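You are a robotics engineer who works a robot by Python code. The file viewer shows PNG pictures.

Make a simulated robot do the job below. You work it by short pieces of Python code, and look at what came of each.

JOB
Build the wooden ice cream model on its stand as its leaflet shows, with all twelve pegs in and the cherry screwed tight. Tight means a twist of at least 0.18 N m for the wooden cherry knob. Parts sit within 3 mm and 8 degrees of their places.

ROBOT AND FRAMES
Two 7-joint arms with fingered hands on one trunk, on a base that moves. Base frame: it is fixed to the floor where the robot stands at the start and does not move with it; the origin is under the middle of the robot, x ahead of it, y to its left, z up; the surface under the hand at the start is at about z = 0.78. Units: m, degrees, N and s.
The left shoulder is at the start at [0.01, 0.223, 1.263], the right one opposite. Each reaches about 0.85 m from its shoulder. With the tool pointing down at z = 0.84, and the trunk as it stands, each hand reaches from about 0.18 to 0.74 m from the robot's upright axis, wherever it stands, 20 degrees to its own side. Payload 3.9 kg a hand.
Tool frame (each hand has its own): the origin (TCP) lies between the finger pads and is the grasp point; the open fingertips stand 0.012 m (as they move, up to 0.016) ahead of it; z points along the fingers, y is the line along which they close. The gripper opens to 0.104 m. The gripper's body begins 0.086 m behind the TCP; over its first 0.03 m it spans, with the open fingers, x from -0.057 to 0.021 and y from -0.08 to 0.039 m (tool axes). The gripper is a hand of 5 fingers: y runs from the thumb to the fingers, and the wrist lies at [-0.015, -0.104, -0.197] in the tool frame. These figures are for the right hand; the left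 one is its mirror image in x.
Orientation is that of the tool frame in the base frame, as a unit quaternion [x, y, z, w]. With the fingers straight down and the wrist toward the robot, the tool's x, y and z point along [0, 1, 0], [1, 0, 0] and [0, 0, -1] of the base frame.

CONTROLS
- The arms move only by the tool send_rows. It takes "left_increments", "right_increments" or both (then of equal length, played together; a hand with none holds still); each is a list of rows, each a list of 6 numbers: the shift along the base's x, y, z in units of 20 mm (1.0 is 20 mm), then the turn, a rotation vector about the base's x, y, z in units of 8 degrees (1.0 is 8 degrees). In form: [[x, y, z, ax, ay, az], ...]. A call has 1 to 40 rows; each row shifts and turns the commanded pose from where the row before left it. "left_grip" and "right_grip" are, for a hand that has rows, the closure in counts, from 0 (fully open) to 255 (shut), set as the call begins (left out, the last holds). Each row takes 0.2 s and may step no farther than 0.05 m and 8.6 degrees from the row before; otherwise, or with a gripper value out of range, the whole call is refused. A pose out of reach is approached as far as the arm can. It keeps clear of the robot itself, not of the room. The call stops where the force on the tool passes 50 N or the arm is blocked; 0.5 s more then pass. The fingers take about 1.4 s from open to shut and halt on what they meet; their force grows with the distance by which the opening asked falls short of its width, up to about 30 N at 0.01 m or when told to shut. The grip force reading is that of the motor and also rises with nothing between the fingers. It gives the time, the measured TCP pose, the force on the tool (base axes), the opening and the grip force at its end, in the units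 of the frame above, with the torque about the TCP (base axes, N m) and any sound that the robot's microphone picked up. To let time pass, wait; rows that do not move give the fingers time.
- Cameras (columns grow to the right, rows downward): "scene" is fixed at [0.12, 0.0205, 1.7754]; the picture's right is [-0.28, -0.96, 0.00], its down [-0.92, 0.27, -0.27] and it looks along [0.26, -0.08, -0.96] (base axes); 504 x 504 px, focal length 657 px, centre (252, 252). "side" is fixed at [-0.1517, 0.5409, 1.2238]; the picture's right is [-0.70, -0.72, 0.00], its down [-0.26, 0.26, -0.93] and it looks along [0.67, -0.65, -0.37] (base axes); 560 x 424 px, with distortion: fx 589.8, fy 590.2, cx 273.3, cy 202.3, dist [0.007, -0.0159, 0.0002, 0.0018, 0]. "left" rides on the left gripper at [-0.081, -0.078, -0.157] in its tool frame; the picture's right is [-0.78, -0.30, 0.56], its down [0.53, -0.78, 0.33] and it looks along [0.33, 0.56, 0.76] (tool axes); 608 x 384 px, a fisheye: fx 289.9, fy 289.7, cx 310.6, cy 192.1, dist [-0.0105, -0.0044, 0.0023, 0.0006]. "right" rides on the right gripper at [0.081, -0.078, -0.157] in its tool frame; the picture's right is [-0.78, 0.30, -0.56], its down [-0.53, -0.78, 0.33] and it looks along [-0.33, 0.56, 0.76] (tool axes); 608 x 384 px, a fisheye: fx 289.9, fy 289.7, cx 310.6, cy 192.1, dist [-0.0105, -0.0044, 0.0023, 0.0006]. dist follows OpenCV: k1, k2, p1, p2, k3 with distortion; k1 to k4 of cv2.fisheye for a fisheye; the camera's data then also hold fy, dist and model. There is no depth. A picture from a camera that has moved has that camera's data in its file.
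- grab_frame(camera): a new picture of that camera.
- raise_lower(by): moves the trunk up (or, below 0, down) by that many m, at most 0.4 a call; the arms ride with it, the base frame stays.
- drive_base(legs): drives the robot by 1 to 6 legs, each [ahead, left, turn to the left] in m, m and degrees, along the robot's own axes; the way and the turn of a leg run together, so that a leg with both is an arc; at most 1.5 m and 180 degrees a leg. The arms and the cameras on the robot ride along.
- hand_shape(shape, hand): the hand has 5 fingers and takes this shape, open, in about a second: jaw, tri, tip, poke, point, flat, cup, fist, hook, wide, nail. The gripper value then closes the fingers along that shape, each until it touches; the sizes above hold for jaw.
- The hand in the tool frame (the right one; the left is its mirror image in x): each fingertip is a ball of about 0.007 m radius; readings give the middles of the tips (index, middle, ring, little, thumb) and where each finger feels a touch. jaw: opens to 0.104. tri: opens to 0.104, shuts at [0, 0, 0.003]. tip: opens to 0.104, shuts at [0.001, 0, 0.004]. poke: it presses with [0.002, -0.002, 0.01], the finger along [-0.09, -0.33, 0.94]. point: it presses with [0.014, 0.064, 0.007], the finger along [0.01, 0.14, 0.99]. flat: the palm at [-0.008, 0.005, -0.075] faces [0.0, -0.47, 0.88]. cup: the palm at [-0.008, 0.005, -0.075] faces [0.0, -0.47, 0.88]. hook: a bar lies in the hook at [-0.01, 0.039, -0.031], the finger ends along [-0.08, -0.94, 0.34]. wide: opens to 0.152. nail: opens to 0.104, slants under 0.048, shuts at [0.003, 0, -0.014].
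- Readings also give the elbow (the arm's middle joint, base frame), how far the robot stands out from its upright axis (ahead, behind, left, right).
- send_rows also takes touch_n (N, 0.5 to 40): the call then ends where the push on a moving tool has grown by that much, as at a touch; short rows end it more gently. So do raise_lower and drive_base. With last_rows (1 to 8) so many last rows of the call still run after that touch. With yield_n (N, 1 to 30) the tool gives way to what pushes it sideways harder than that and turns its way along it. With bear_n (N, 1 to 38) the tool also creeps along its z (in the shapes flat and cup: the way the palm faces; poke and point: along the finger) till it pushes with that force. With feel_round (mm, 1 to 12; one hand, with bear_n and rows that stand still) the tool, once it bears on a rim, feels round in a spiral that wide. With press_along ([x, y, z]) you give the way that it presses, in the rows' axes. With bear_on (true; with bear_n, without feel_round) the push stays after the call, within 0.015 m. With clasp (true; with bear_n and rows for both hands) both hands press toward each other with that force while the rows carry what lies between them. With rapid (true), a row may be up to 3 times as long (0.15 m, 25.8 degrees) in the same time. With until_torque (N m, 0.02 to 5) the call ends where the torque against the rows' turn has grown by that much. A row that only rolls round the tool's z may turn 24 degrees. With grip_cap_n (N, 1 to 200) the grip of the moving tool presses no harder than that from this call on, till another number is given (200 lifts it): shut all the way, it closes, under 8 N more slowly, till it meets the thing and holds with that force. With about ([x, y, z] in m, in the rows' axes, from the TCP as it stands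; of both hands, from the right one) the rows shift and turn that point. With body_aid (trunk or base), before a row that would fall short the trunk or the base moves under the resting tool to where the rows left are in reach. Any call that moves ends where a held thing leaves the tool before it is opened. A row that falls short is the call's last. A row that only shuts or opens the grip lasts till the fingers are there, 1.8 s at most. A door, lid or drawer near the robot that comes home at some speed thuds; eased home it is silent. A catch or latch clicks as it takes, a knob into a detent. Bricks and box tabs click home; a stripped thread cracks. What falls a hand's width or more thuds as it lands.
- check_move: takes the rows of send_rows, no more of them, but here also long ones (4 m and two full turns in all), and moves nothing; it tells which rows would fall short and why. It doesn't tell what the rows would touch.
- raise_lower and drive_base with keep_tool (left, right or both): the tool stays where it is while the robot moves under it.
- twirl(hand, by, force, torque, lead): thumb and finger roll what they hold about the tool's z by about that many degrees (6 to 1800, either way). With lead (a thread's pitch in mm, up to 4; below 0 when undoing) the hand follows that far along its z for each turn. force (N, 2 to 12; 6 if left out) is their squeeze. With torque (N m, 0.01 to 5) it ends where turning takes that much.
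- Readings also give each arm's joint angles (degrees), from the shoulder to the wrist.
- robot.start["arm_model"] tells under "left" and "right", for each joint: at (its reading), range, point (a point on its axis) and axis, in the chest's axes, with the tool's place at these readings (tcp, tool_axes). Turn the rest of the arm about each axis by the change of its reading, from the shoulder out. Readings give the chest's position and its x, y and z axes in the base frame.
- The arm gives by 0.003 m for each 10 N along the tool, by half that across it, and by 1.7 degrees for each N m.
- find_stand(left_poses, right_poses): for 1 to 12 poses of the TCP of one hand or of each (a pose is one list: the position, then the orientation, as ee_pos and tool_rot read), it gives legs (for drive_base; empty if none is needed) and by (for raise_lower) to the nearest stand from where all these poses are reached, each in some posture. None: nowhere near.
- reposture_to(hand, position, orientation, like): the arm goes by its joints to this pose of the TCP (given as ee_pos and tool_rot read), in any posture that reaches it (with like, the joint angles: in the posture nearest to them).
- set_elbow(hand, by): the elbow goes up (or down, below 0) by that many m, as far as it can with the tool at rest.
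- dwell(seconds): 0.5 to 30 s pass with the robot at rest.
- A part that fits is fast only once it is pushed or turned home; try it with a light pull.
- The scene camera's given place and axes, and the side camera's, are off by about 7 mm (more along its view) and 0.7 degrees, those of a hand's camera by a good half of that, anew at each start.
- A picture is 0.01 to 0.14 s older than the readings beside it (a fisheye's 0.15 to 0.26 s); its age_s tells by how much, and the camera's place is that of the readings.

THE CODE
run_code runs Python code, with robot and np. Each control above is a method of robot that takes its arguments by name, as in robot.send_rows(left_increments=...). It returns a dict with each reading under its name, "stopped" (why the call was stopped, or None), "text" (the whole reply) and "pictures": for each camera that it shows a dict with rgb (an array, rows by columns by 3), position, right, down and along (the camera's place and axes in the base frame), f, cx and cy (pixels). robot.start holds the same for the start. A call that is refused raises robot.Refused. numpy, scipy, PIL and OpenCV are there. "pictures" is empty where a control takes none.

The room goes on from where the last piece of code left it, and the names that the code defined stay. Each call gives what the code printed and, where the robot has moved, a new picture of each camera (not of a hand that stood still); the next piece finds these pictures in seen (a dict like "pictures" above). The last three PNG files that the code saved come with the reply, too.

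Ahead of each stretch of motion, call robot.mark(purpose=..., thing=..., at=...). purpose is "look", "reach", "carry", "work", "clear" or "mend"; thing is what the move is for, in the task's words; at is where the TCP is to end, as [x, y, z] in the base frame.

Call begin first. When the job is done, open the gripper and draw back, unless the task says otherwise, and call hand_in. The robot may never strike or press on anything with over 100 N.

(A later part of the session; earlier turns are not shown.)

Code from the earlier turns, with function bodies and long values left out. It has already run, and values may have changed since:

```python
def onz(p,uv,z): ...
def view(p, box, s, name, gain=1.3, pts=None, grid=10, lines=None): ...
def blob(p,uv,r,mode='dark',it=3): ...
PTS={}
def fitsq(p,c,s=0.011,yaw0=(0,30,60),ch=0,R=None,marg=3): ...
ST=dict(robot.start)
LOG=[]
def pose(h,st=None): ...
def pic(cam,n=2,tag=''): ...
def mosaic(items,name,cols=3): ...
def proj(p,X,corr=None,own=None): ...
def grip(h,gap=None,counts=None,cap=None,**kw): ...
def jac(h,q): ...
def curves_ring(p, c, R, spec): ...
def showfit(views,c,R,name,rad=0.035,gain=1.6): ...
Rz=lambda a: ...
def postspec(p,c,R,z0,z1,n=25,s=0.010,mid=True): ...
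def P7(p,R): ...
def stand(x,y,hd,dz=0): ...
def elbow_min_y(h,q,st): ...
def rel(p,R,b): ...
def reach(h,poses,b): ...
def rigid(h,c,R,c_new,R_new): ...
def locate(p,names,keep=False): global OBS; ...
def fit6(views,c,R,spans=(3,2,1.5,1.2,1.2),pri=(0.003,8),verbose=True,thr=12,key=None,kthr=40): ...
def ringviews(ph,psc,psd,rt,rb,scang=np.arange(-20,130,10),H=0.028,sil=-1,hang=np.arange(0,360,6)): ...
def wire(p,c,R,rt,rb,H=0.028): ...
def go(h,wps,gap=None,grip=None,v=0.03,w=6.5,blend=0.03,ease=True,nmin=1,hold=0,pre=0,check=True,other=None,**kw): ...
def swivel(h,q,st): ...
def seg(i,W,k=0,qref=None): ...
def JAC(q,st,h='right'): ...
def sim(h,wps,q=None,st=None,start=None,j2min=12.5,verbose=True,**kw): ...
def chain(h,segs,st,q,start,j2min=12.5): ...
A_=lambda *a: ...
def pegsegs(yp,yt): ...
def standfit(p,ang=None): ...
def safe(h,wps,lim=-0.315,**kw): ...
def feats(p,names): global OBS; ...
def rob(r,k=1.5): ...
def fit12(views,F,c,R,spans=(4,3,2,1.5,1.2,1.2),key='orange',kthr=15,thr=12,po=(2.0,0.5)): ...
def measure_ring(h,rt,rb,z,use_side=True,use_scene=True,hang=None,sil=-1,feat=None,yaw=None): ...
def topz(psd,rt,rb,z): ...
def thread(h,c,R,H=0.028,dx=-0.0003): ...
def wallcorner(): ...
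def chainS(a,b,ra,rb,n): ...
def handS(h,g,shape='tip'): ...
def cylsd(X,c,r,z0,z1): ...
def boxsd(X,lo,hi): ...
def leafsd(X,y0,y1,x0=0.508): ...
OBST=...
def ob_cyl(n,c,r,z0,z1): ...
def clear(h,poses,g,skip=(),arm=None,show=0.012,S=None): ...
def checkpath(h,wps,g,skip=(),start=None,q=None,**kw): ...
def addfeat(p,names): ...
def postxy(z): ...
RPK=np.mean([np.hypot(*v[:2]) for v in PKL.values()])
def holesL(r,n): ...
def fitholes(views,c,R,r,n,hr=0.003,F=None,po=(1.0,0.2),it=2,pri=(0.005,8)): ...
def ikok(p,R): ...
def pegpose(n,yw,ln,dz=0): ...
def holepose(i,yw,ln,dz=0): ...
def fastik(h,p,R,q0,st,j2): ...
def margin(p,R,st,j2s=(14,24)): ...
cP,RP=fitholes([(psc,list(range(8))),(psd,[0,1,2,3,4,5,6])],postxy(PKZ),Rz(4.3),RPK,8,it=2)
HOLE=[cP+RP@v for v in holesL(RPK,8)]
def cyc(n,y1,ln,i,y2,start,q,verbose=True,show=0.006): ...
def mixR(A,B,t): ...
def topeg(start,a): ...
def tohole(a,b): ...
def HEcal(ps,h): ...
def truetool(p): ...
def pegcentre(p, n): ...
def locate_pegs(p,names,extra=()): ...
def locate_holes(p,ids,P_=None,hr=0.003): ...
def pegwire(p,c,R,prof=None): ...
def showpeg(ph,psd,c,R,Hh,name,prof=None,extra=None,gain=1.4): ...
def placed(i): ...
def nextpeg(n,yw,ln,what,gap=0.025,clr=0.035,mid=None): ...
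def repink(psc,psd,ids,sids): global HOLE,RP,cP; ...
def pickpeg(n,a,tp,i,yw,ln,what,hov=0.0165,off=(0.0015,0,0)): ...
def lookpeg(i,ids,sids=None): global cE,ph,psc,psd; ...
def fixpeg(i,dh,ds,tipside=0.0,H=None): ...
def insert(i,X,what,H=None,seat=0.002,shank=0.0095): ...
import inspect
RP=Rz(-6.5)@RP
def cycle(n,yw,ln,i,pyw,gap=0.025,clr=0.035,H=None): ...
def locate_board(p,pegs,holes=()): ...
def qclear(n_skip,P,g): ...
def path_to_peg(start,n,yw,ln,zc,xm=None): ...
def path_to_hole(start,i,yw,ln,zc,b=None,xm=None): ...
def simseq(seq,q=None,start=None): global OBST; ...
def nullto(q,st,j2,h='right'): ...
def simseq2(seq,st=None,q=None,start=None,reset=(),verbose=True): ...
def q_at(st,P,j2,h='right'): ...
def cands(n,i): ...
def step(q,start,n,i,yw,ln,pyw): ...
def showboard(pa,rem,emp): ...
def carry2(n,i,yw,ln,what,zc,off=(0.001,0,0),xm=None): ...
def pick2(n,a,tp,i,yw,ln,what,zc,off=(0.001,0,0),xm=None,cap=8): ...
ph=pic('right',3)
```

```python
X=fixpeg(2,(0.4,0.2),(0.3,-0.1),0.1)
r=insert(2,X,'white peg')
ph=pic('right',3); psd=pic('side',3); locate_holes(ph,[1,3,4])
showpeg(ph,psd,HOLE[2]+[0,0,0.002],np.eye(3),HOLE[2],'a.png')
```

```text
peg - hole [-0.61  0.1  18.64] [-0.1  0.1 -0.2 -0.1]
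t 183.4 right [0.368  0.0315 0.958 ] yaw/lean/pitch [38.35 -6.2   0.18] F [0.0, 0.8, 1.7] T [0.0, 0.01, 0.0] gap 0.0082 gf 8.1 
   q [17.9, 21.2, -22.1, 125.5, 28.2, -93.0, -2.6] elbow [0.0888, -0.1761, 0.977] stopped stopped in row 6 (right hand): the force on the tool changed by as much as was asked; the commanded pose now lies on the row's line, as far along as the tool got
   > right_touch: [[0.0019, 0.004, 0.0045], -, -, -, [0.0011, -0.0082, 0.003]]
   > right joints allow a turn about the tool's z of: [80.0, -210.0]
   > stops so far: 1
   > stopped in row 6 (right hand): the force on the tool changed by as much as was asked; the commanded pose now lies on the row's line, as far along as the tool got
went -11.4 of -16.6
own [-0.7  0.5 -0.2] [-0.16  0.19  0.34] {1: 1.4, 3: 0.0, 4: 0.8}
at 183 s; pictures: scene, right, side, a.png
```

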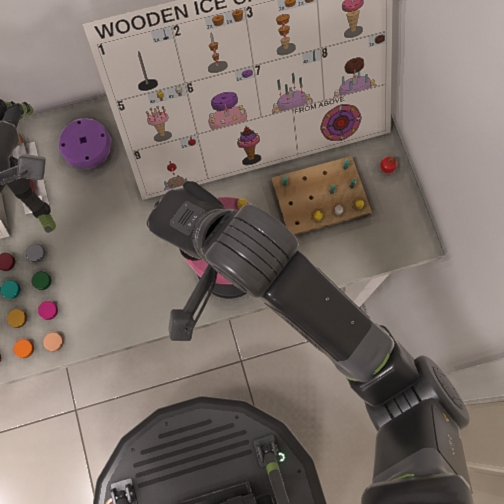

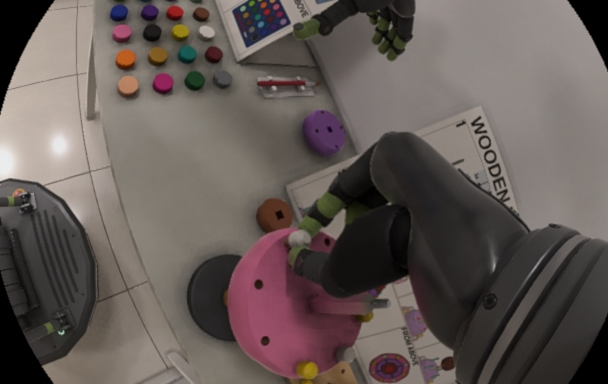

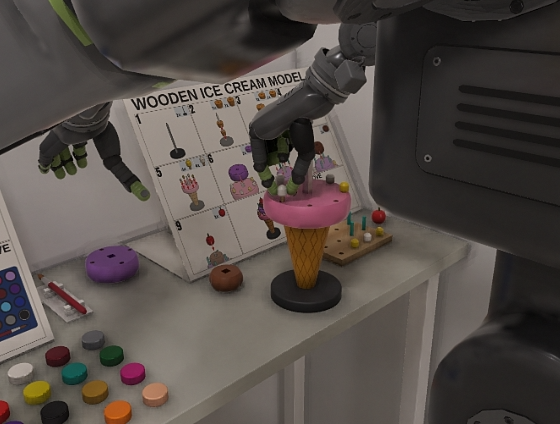

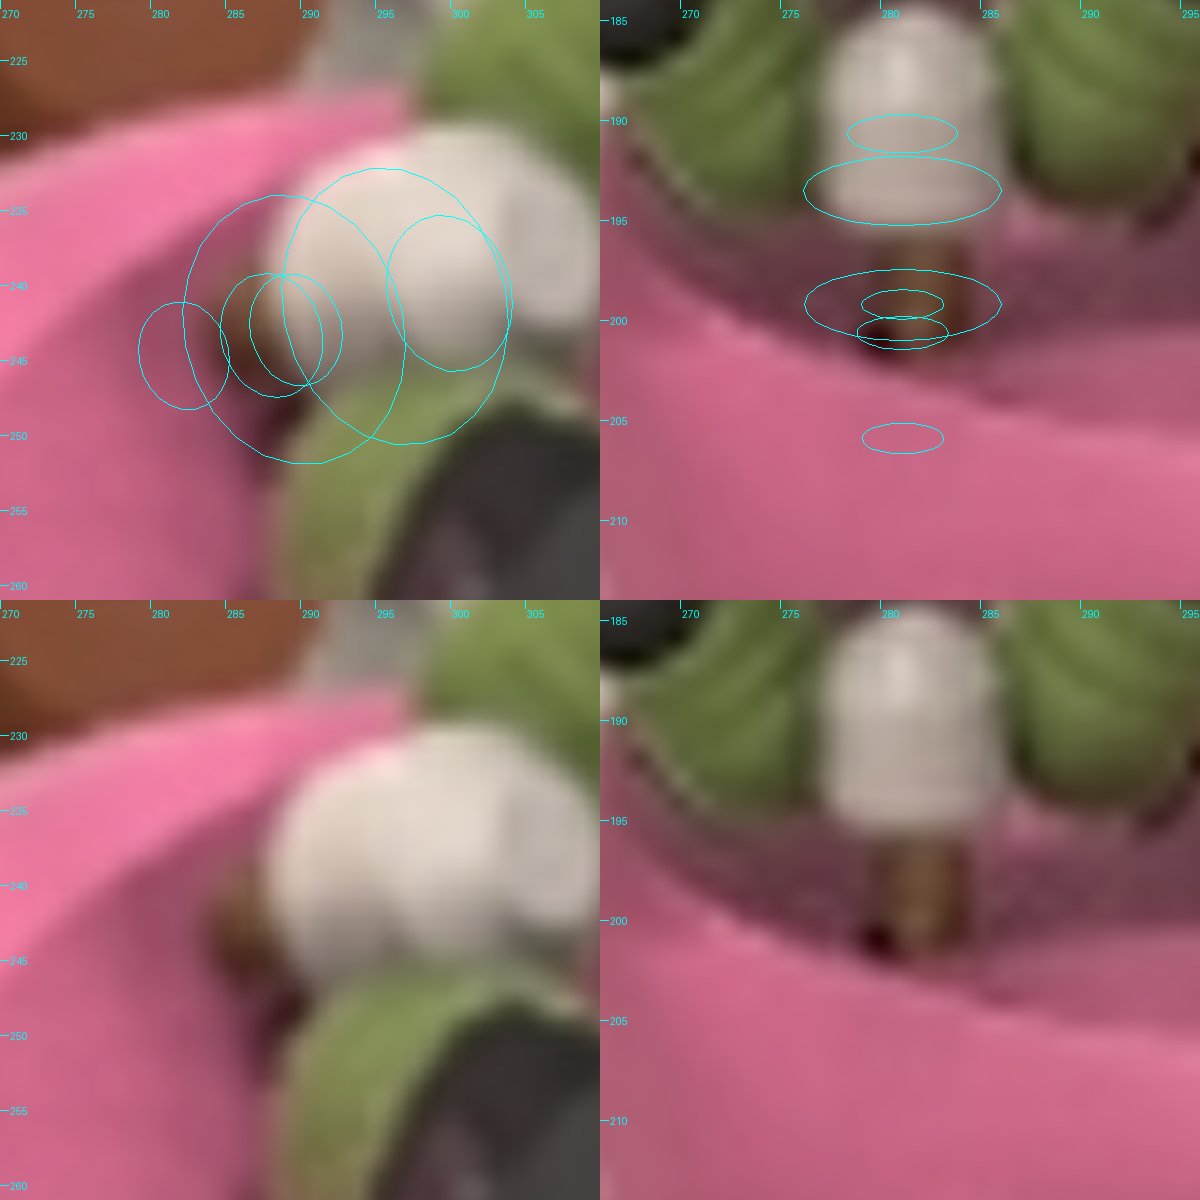

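```python
ph=pic('right',5); psd=pic('side',6); psc=pic('scene',3)
view(psd,(255,160,355,230),12,'b.png',1.4,pts=proj(psd,np.array(HOLE)),grid=10)
view(ph,(220,210,360,384),7,'a.png',1.5,pts=proj(ph,np.array(HOLE)),grid=10)
print(LOG[-2]['right_ee_pos'],LOG[-1]['right_ee_pos'],LOG[-1]['right_fingertips'])
```

```text
[0.3683, 0.0304, 0.9694] [0.368, 0.0315, 0.958] [[0.0009, 0.0092, 0.0036], [-0.0087, -0.0019, -0.0592], [-0.0252, -0.0052, -0.0647], [-0.0372, -0.0061, -0.0693], [0.0001, -0.0135, 0.002]]
at 183 s; pictures: b.png, a.png
```

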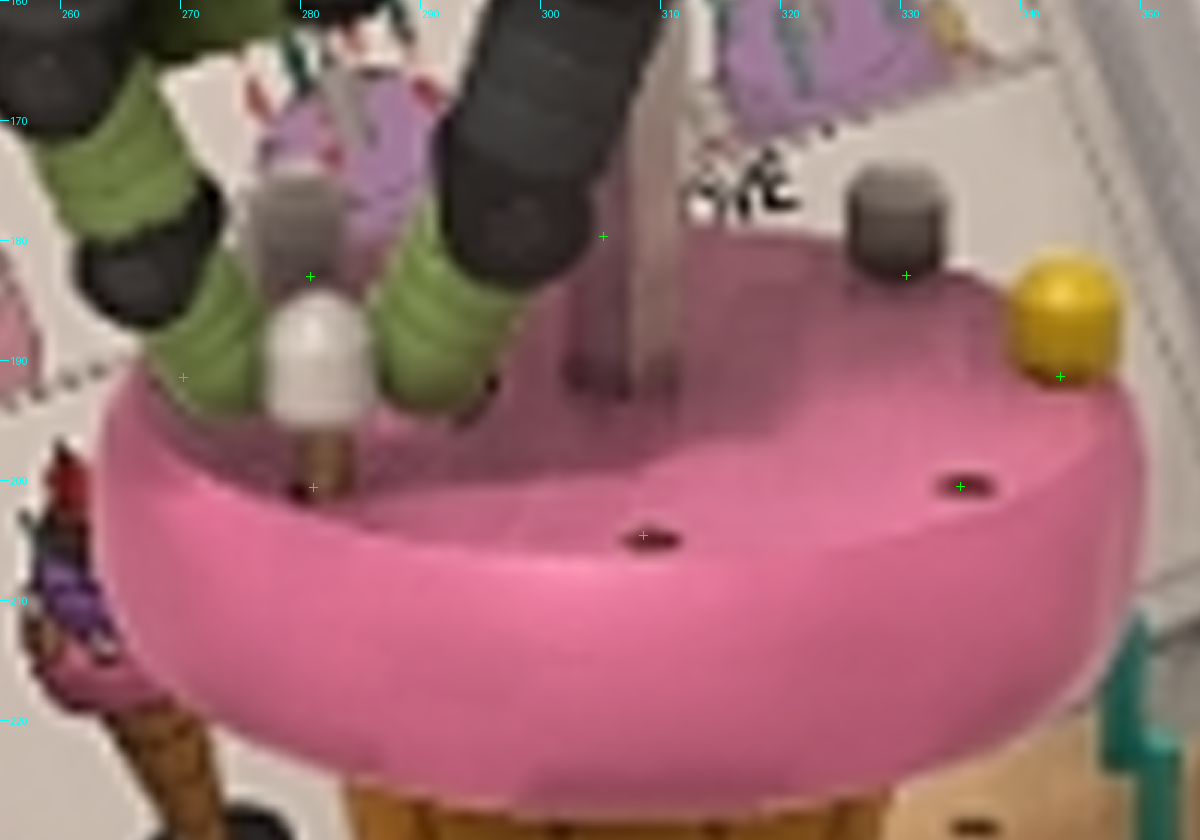

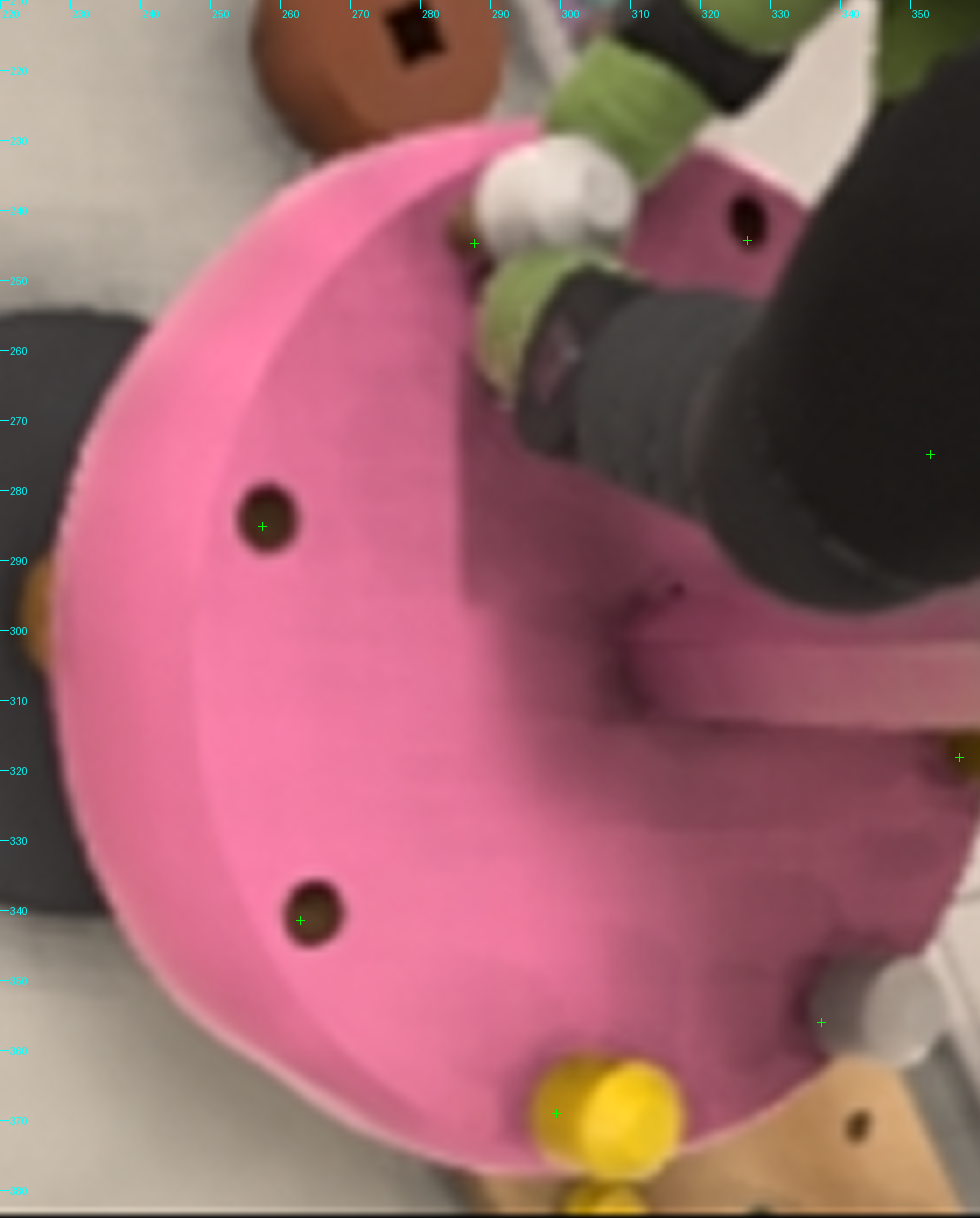

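```python
ph['own']=np.zeros(6)
F0=(np.array([PTS['br'],PTS['pu']]),)
for n in ('br','pu'): print(n,proj(ph,PTS[n]))
u_br=proj(ph,fitsq(ph,PTS['br'],0.0106,yaw0=(0,))[0])[0]; print(u_br)
Uh={i:blob(ph,np.array(u,float),6,'dark',it=5) for i,u in ((1,(326.7,241.5)),(3,(258,284)),(4,(264.7,340.3)))}
Us={i:blob(psd,np.array(u,float),3.5,'dark',it=5) for i,u in ((3,(309.2,205)),(4,(335.5,200.4)))}
print(Uh,Us)
c2,R2=fitholes([(ph,Uh),(psd,Us)],cP,RP,RPK,8,F=(np.array([PTS['br']]),np.array([u_br]),np.array([[1.0]])),it=1,pri=(0.0004,1.2),po=(1.5,0.2))
H2=[c2+R2@v for v in holesL(RPK,8)]; print((H2[2]-HOLE[2])*1e3)
tp,tR=truetool(ph); 
cE=X+(pose('right')[0]-np.array(LOG[-2]['right_ee_pos']))+[0,0,0.002]
print((cE-H2[2])*1e3)
showpeg(ph,psd,cE,np.eye(3),H2[2],'a.png',gain=1.8)
```

```text
br [[279.1336 216.077 ]]
pu [[329.3101 130.1058]]
[279.1345 214.5027]
{1: array([326.8173, 241.4668]), 3: array([258.2304, 283.9722]), 4: array([264.7714, 340.388 ])} {3: array([309.1368, 205.0037]), 4: array([335.515 , 200.5215])}
c [ 0.3676 -0.0188  0.9392] yaw,tiltY,tiltX [ 1.71  0.12 -0.06] sd [0.3  0.31 0.29 0.43 0.32 0.23] own [-1.05  1.49  0.24 -0.11  0.04  0.08] err [[0.1, 0.1, 0.1], [0.1, 0.1]]
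[-0.9332  0.0935 -0.5009]
[0.0183 1.1049 9.7438]
at 183 s; pictures: a.png
```

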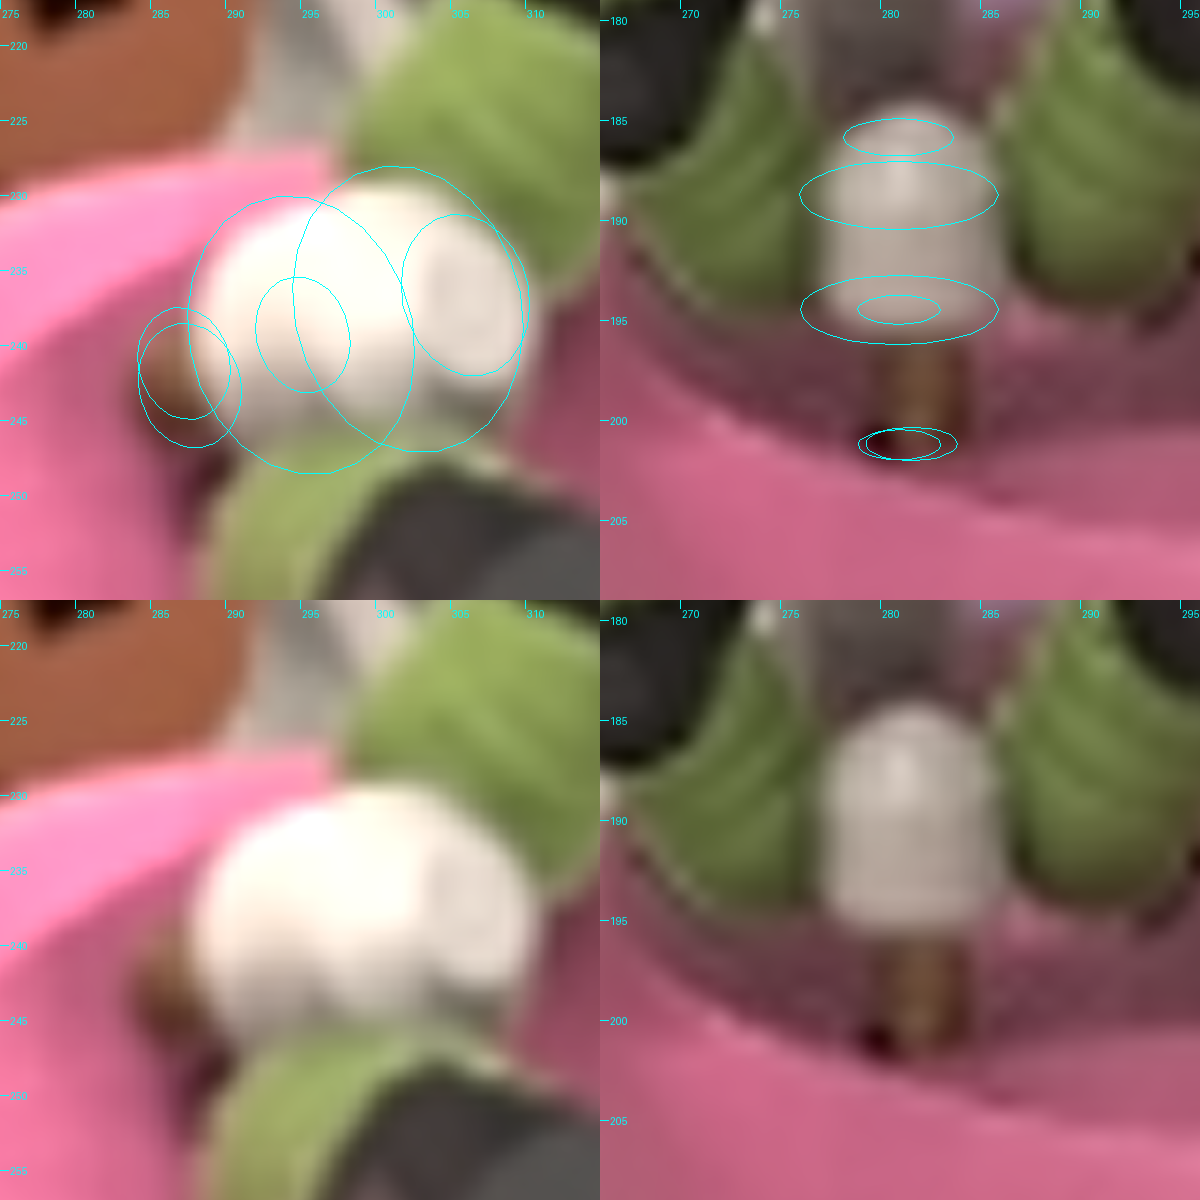

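```python
cP,RP,HOLE=c2,R2,H2
pc,Rc=pose('right'); zs=pc[2]
r=go('right',[(pc+[0.0004,0.0003,-0.001],Rc),(pc+[0.0004,0.0003,-0.0085],Rc)],v=0.002,blend=0.0005,ease=False,touch_n=4.5,hold=0,check=False)
print((pose('right')[0]-pc)*1e3)
ph=pic('right',3); psd=pic('side',3); locate_holes(ph,[1,3,4])
showpeg(ph,psd,HOLE[2]+[0,0,0.002],np.eye(3),HOLE[2],'a.png')
```

```text
t 184.8 right [0.3694 0.0311 0.9562] yaw/lean/pitch [38.35 -6.2   0.18] F [-0.2, -0.3, 0.3] T [0.01, 0.01, 0.02] gap 0.0073 gf 7.4 
   q [17.8, 21.2, -22.2, 125.2, 28.1, -92.6, -2.7] elbow [0.0898, -0.1751, 0.9768] stopped stopped in row 4 (right hand): the force on the tool changed by as much as was asked; the commanded pose now lies on the row's line, as far along as the tool got
   > right joints allow a turn about the tool's z of: [80.0, -210.0]
   > heard: thud, thud
   > stops so far: 1
   > stopped in row 4 (right hand): the force on the tool changed by as much as was asked; the commanded pose now lies on the row's line, as far along as the tool got
[ 1.4 -0.4 -1.8]
own [-0.9  0.4 -0.9] [-0.14  0.18  0.32] {1: 1.9, 3: 0.0, 4: 1.0}
at 185 s; pictures: scene, right, side, a.png
```

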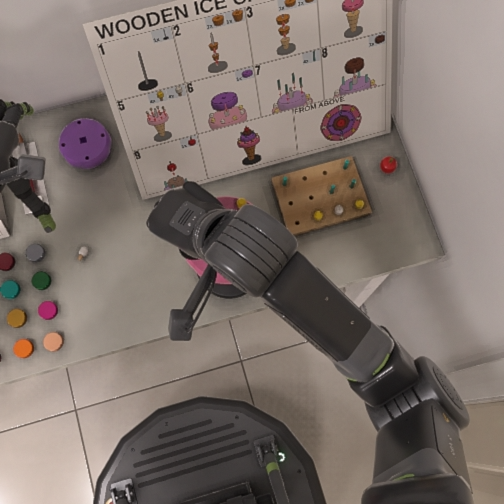

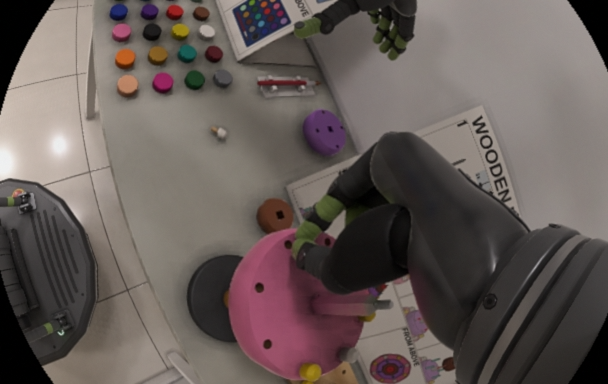

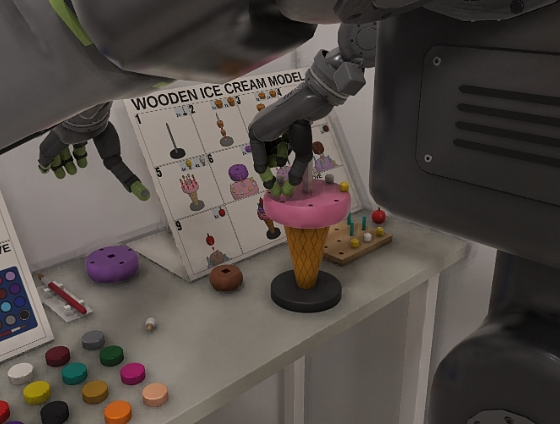

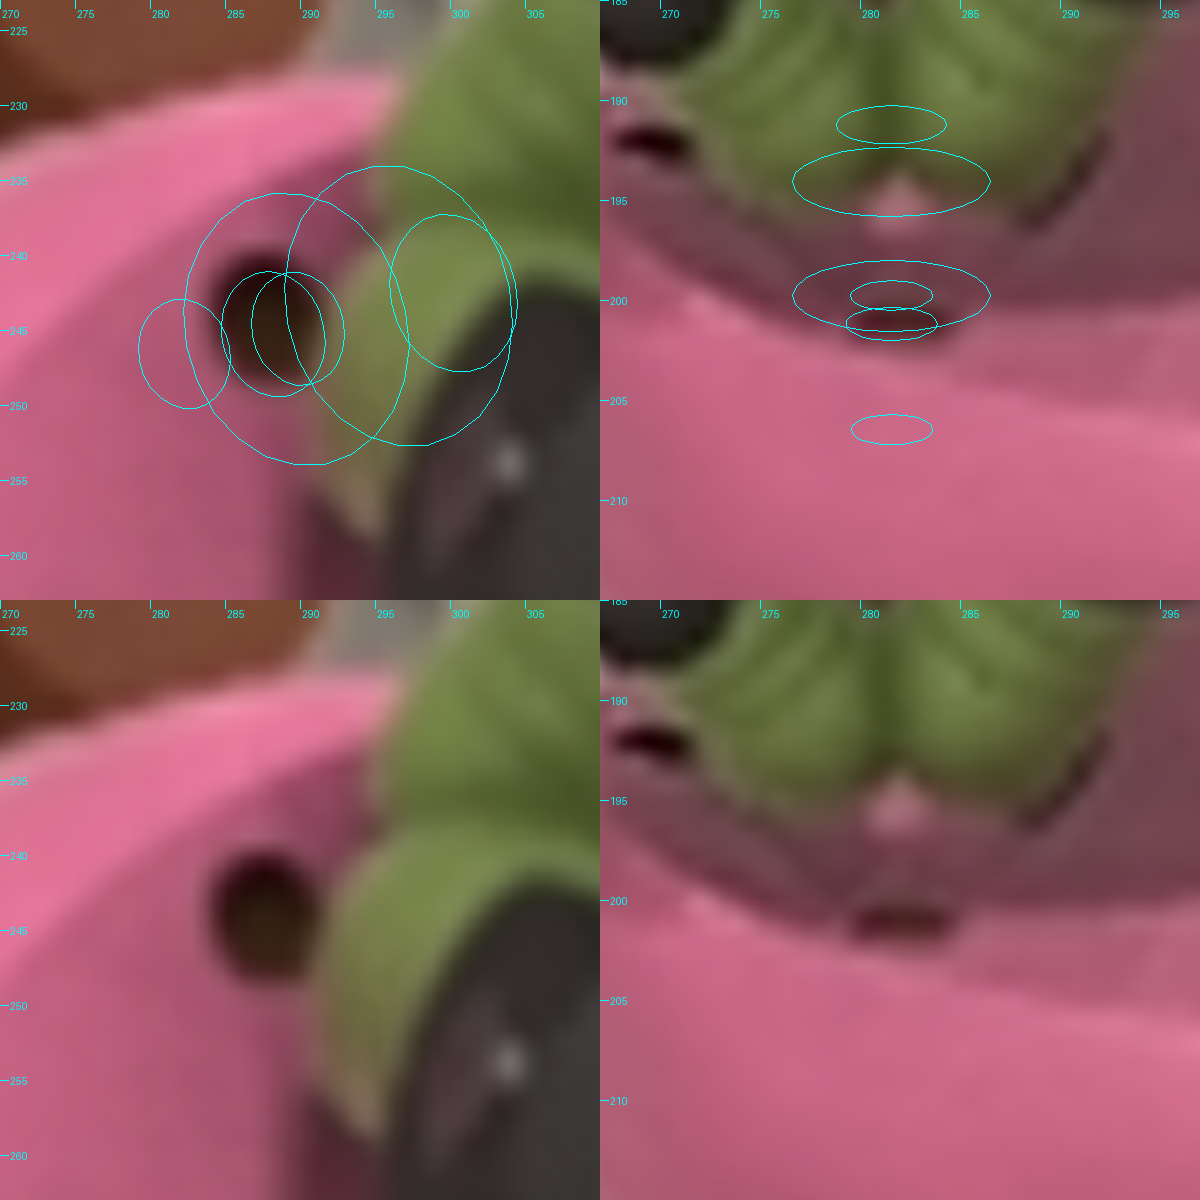

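```python
psc=pic('scene',6); psd=pic('side',6); ph=pic('right',5); pl=pic('left',4)
X0=onz(psc,[83,251],0.785)[0]; print(X0,[proj(p,X0) for p in (psd,ph,pl)])
mosaic([(p,proj(p,X0)[0],r_,1.3,dict(grid=5)) for p,r_ in ((psc,16),(psd,16),(ph,16))],'a.png',3)
view(pl,(0,0,608,384),1.8,'b.png',1.3,grid=50,pts=proj(pl,X0))
```

```text
[0.4529 0.1949 0.785 ] [array([[149.1173, 323.6386]]), array([[225.039 , 123.3967]]), array([[366.4697, 335.0869]])]
at 187 s; pictures: a.png, b.png
```

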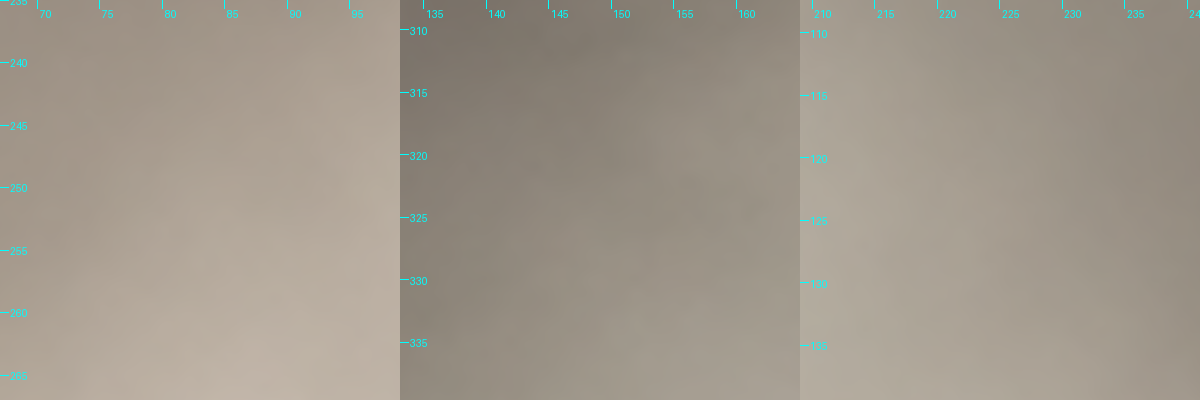

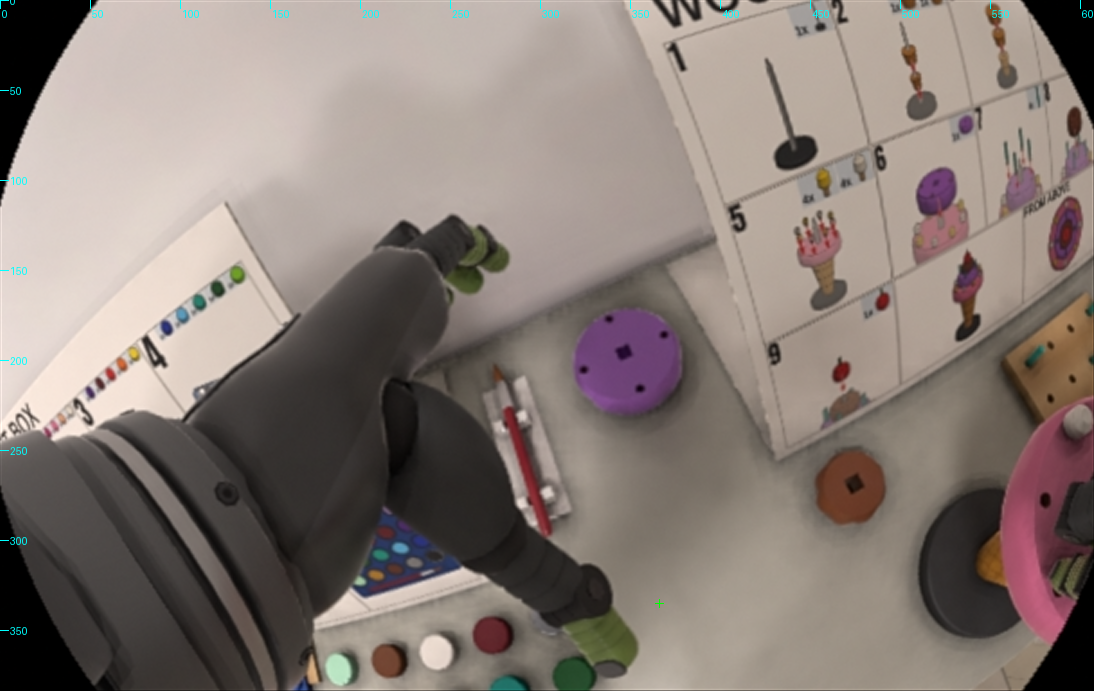

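```python
psc=pic('scene',2); psd=pic('side',2); ph=pic('right',2)
view(psc,(0,0,504,504),2,'a.png',1.2,grid=50); view(psd,(0,0,560,424),2,'b.png',1.2,grid=50); view(ph,(0,0,608,384),1.8,'c.png',1.2,grid=50)
```

```text
at 187 s; pictures: a.png, b.png, c.png
```

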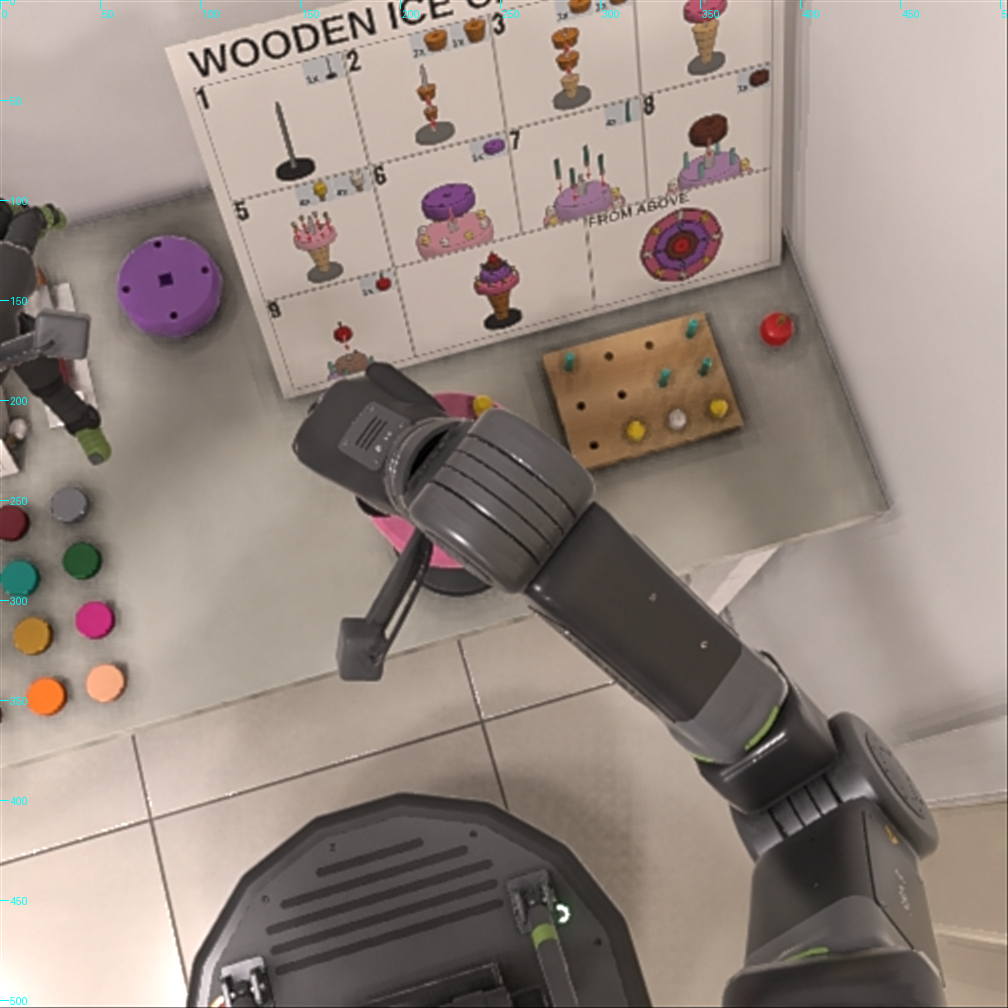

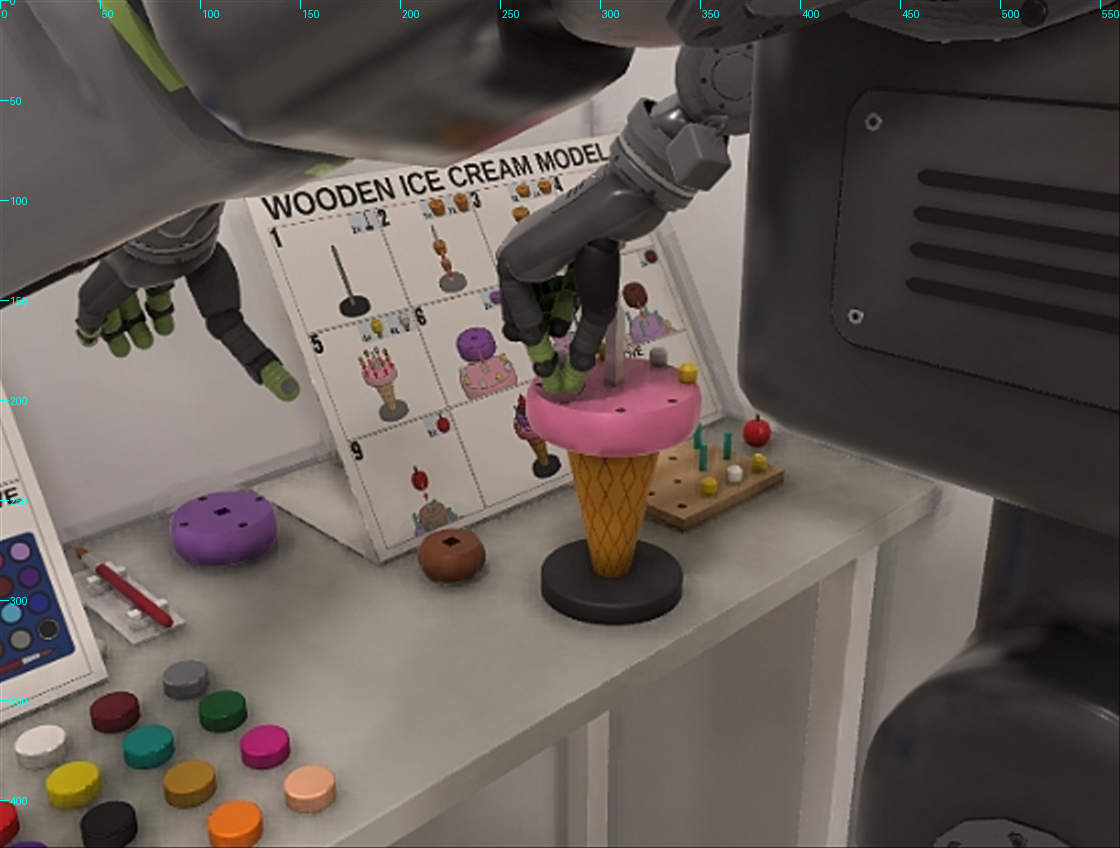

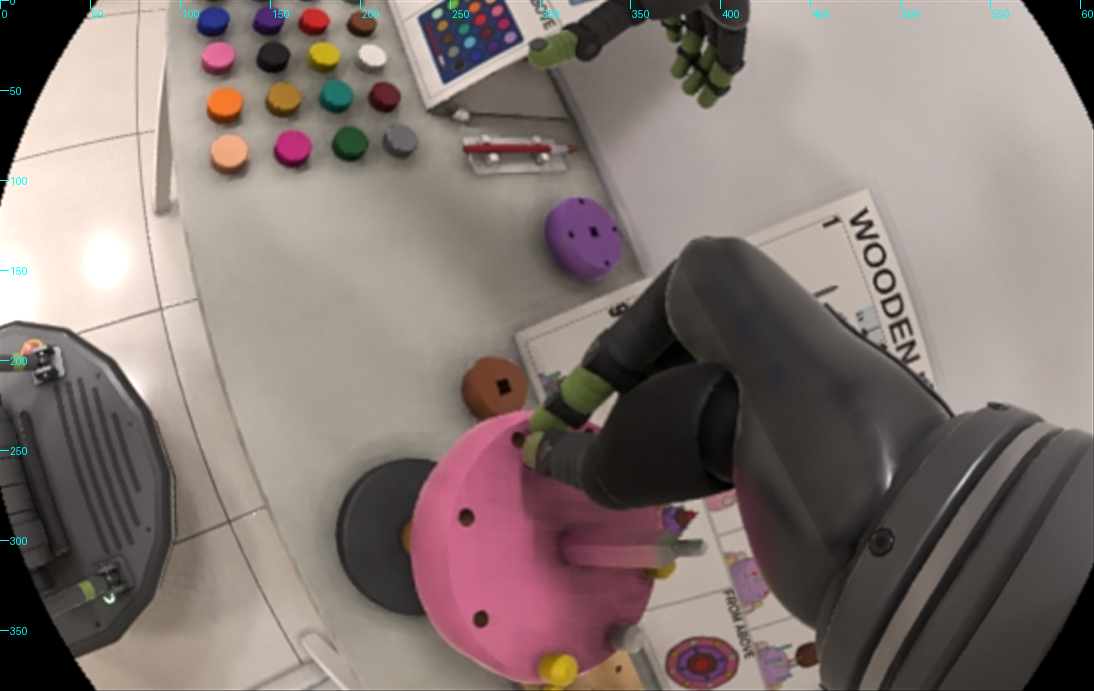

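```python
psc=pic('scene',8); psd=pic('side',8); ph=pic('right',8); pl=pic('left',6)
X0=onz(psc,[9,214],0.785)[0]; print(X0,[proj(p,X0) for p in (psd,ph,pl)])
view(psc,(-2,170,70,262),12,'a.png',1.3,grid=5)
view(ph,(215,20,335,110),10,'b.png',1.4,grid=5)
view(psd,(0,230,110,370),8,'c.png',1.4,grid=10)
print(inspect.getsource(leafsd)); import dis
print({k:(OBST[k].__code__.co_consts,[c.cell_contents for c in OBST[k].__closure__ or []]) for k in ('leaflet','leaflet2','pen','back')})
```

```text
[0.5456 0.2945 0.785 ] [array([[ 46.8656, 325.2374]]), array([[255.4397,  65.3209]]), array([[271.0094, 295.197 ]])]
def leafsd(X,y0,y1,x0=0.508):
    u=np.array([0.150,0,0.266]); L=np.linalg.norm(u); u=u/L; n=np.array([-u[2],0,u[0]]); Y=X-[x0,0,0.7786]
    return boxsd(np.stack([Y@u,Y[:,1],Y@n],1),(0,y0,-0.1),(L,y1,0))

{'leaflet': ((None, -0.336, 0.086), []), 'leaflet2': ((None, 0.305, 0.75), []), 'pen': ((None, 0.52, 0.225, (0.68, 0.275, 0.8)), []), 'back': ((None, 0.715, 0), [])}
at 187 s; pictures: a.png, b.png, c.png
```

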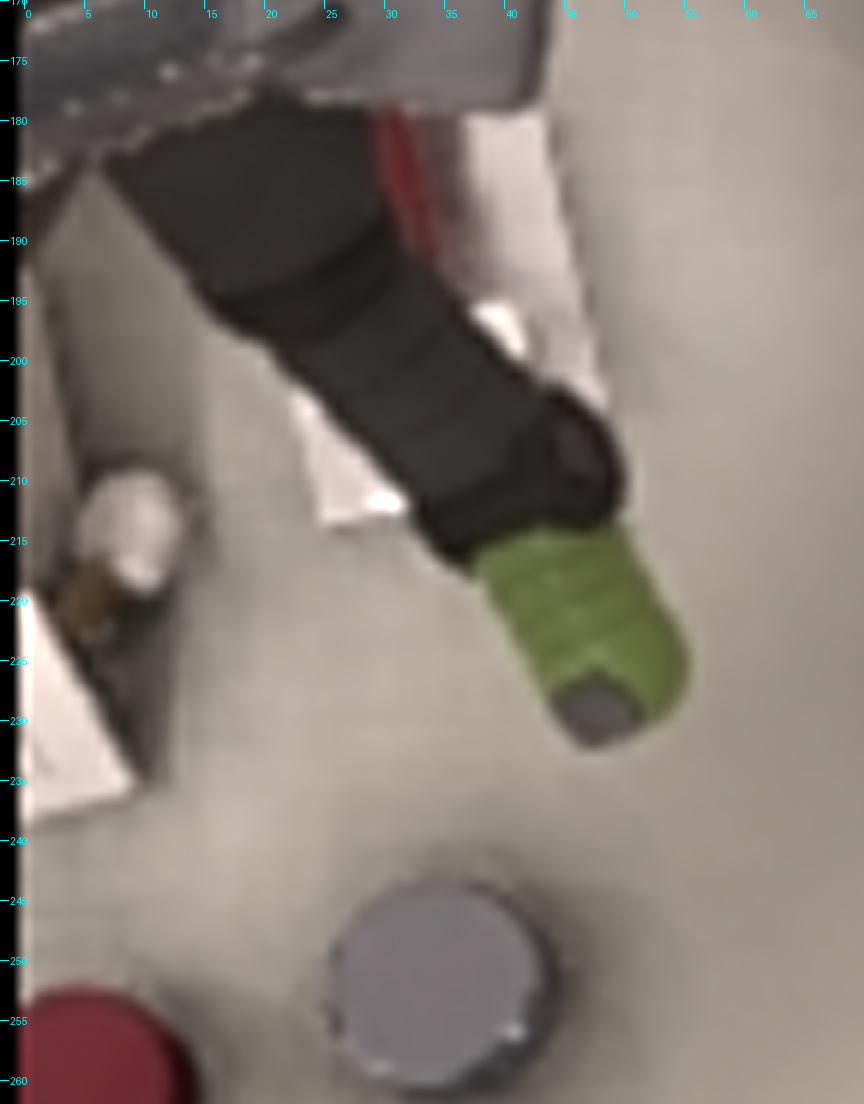

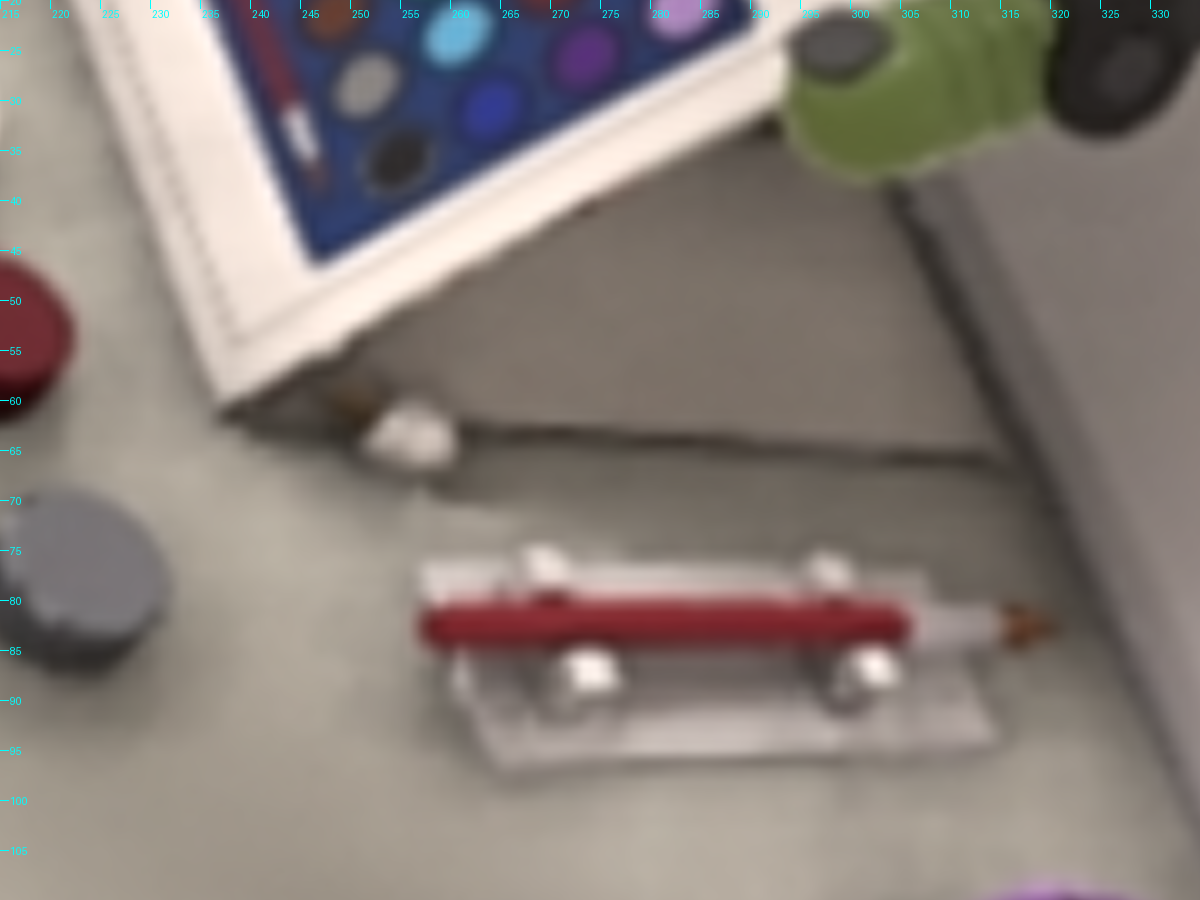

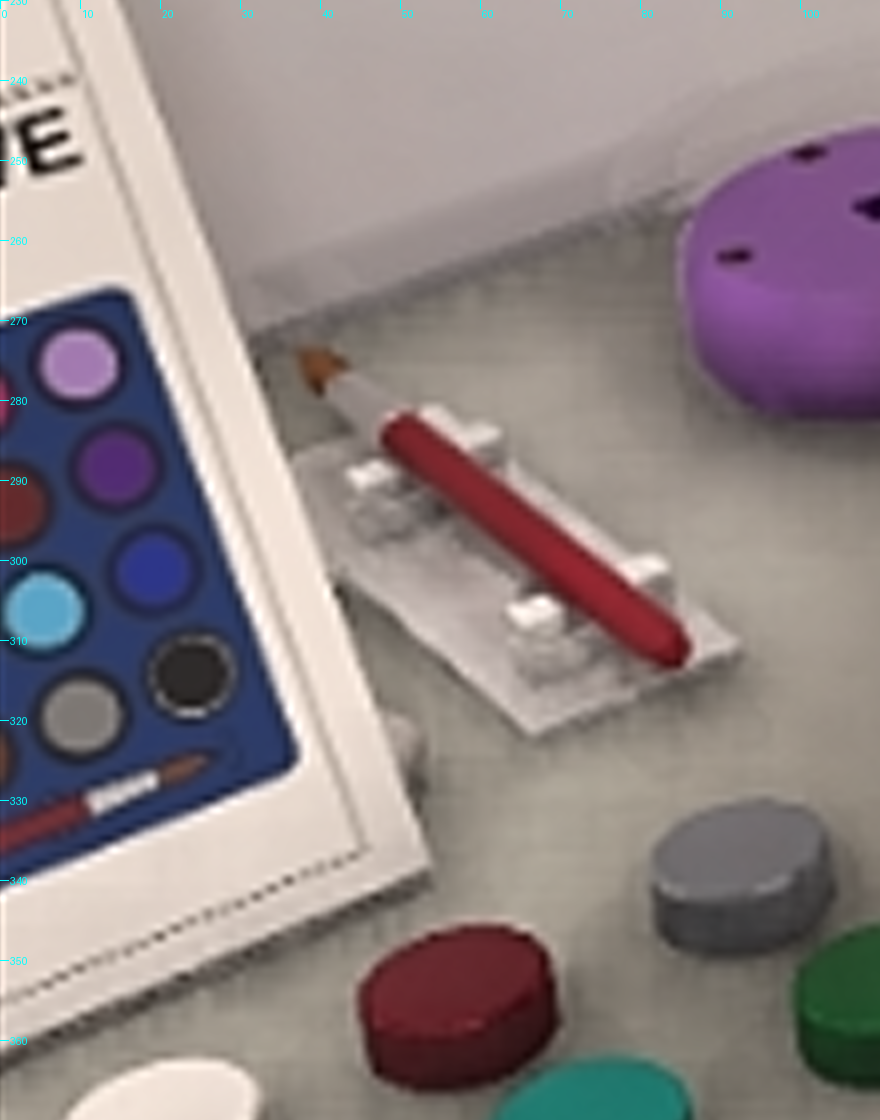

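```python
wps,a=path_to_peg(pose('right'),'y3',28,0,1.032)
q,o=checkpath('right',wps+[a],0.023,skip=('y3','board','pink'),blend=0.015); assert min(k[2] for k in o)>-0.315
simseq([('y3',28,0,3,82,1.032,1.025),('w4',32,-20,4,80,1.028,1.02),('y4',-50,0,1,12,1.025,1.022)])
```

```text
sim end q [  4.  26.   6.  93.  45. -68. -34.] elbow [ 0.017 -0.209  0.972] | min elbow edge y -0.313 at x 0.05 min wrist y -0.237 limit margin [ 70  43 125  16 115  11 138]
   clear: [('post', 11.7, 'ttip', 10)]
y3 -> 3
sim end q [  4.  26.   6.  93.  45. -68. -34.] elbow [ 0.017 -0.209  0.972] | min elbow edge y -0.313 at x 0.05 min wrist y -0.237 limit margin [ 70  43 125  16 115  11 138]
   clear: [('post', 11.7, 'ttip', 10)]
sim end q [ 21.  27. -16. 115.  66. -98. -42.] elbow [ 0.099 -0.207  0.994] | min elbow edge y -0.324 at x 0.07 min wrist y -0.237 limit margin [ 70  49 131  26  93   9 130]
   clear: ('post', 13)
w4 -> 4
sim end q [ -3.  26.   5. 100.  32. -57. -40.] elbow [-0.018 -0.211  0.97 ] | min elbow edge y -0.339 at x 0.04 min wrist y -0.224 limit margin [ 63  49 131  23  93  10 131]
   clear: [('peg3', 4.2, 'ttip', 0), ('post', 11.3, 'itip', 12), ('g3', 11.7, 'itip', 45)]
sim end q [  4.  34.  -9. 131.  57. -83. -50.] elbow [ 0.017 -0.246  0.993] | min elbow edge y -0.337 at x 0.03 min wrist y -0.218 limit margin [ 63  49 138   9 102  23 122]
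   clear: [('peg3', 10.2, 'index', 43), ('post', 10.9, 'curled', 43)]
y4 -> 1
sim end q [  5.  13.   7.  97. -14. -77.  44.] elbow [ 0.027 -0.139  0.948] | min elbow edge y -0.325 at x 0.05 min wrist y -0.177 limit margin [ 71  36 137   6 102  19 122]
   clear: [('peg4', 4.2, 'ttip', 0), ('peg3', 6.2, 'itip', 0), ('peg5', 10.3, 'ttip', 0)]
sim end q [ 18.  14. -19. 120.  13. -95.  14.] elbow [ 0.093 -0.136  0.965] | min elbow edge y -0.238 at x 0.07 min wrist y -0.173 limit margin [ 72  35 128  18 149   3 128]
   clear: ('post', 14)
at 187 s; pictures: none, as the robot has not moved
```

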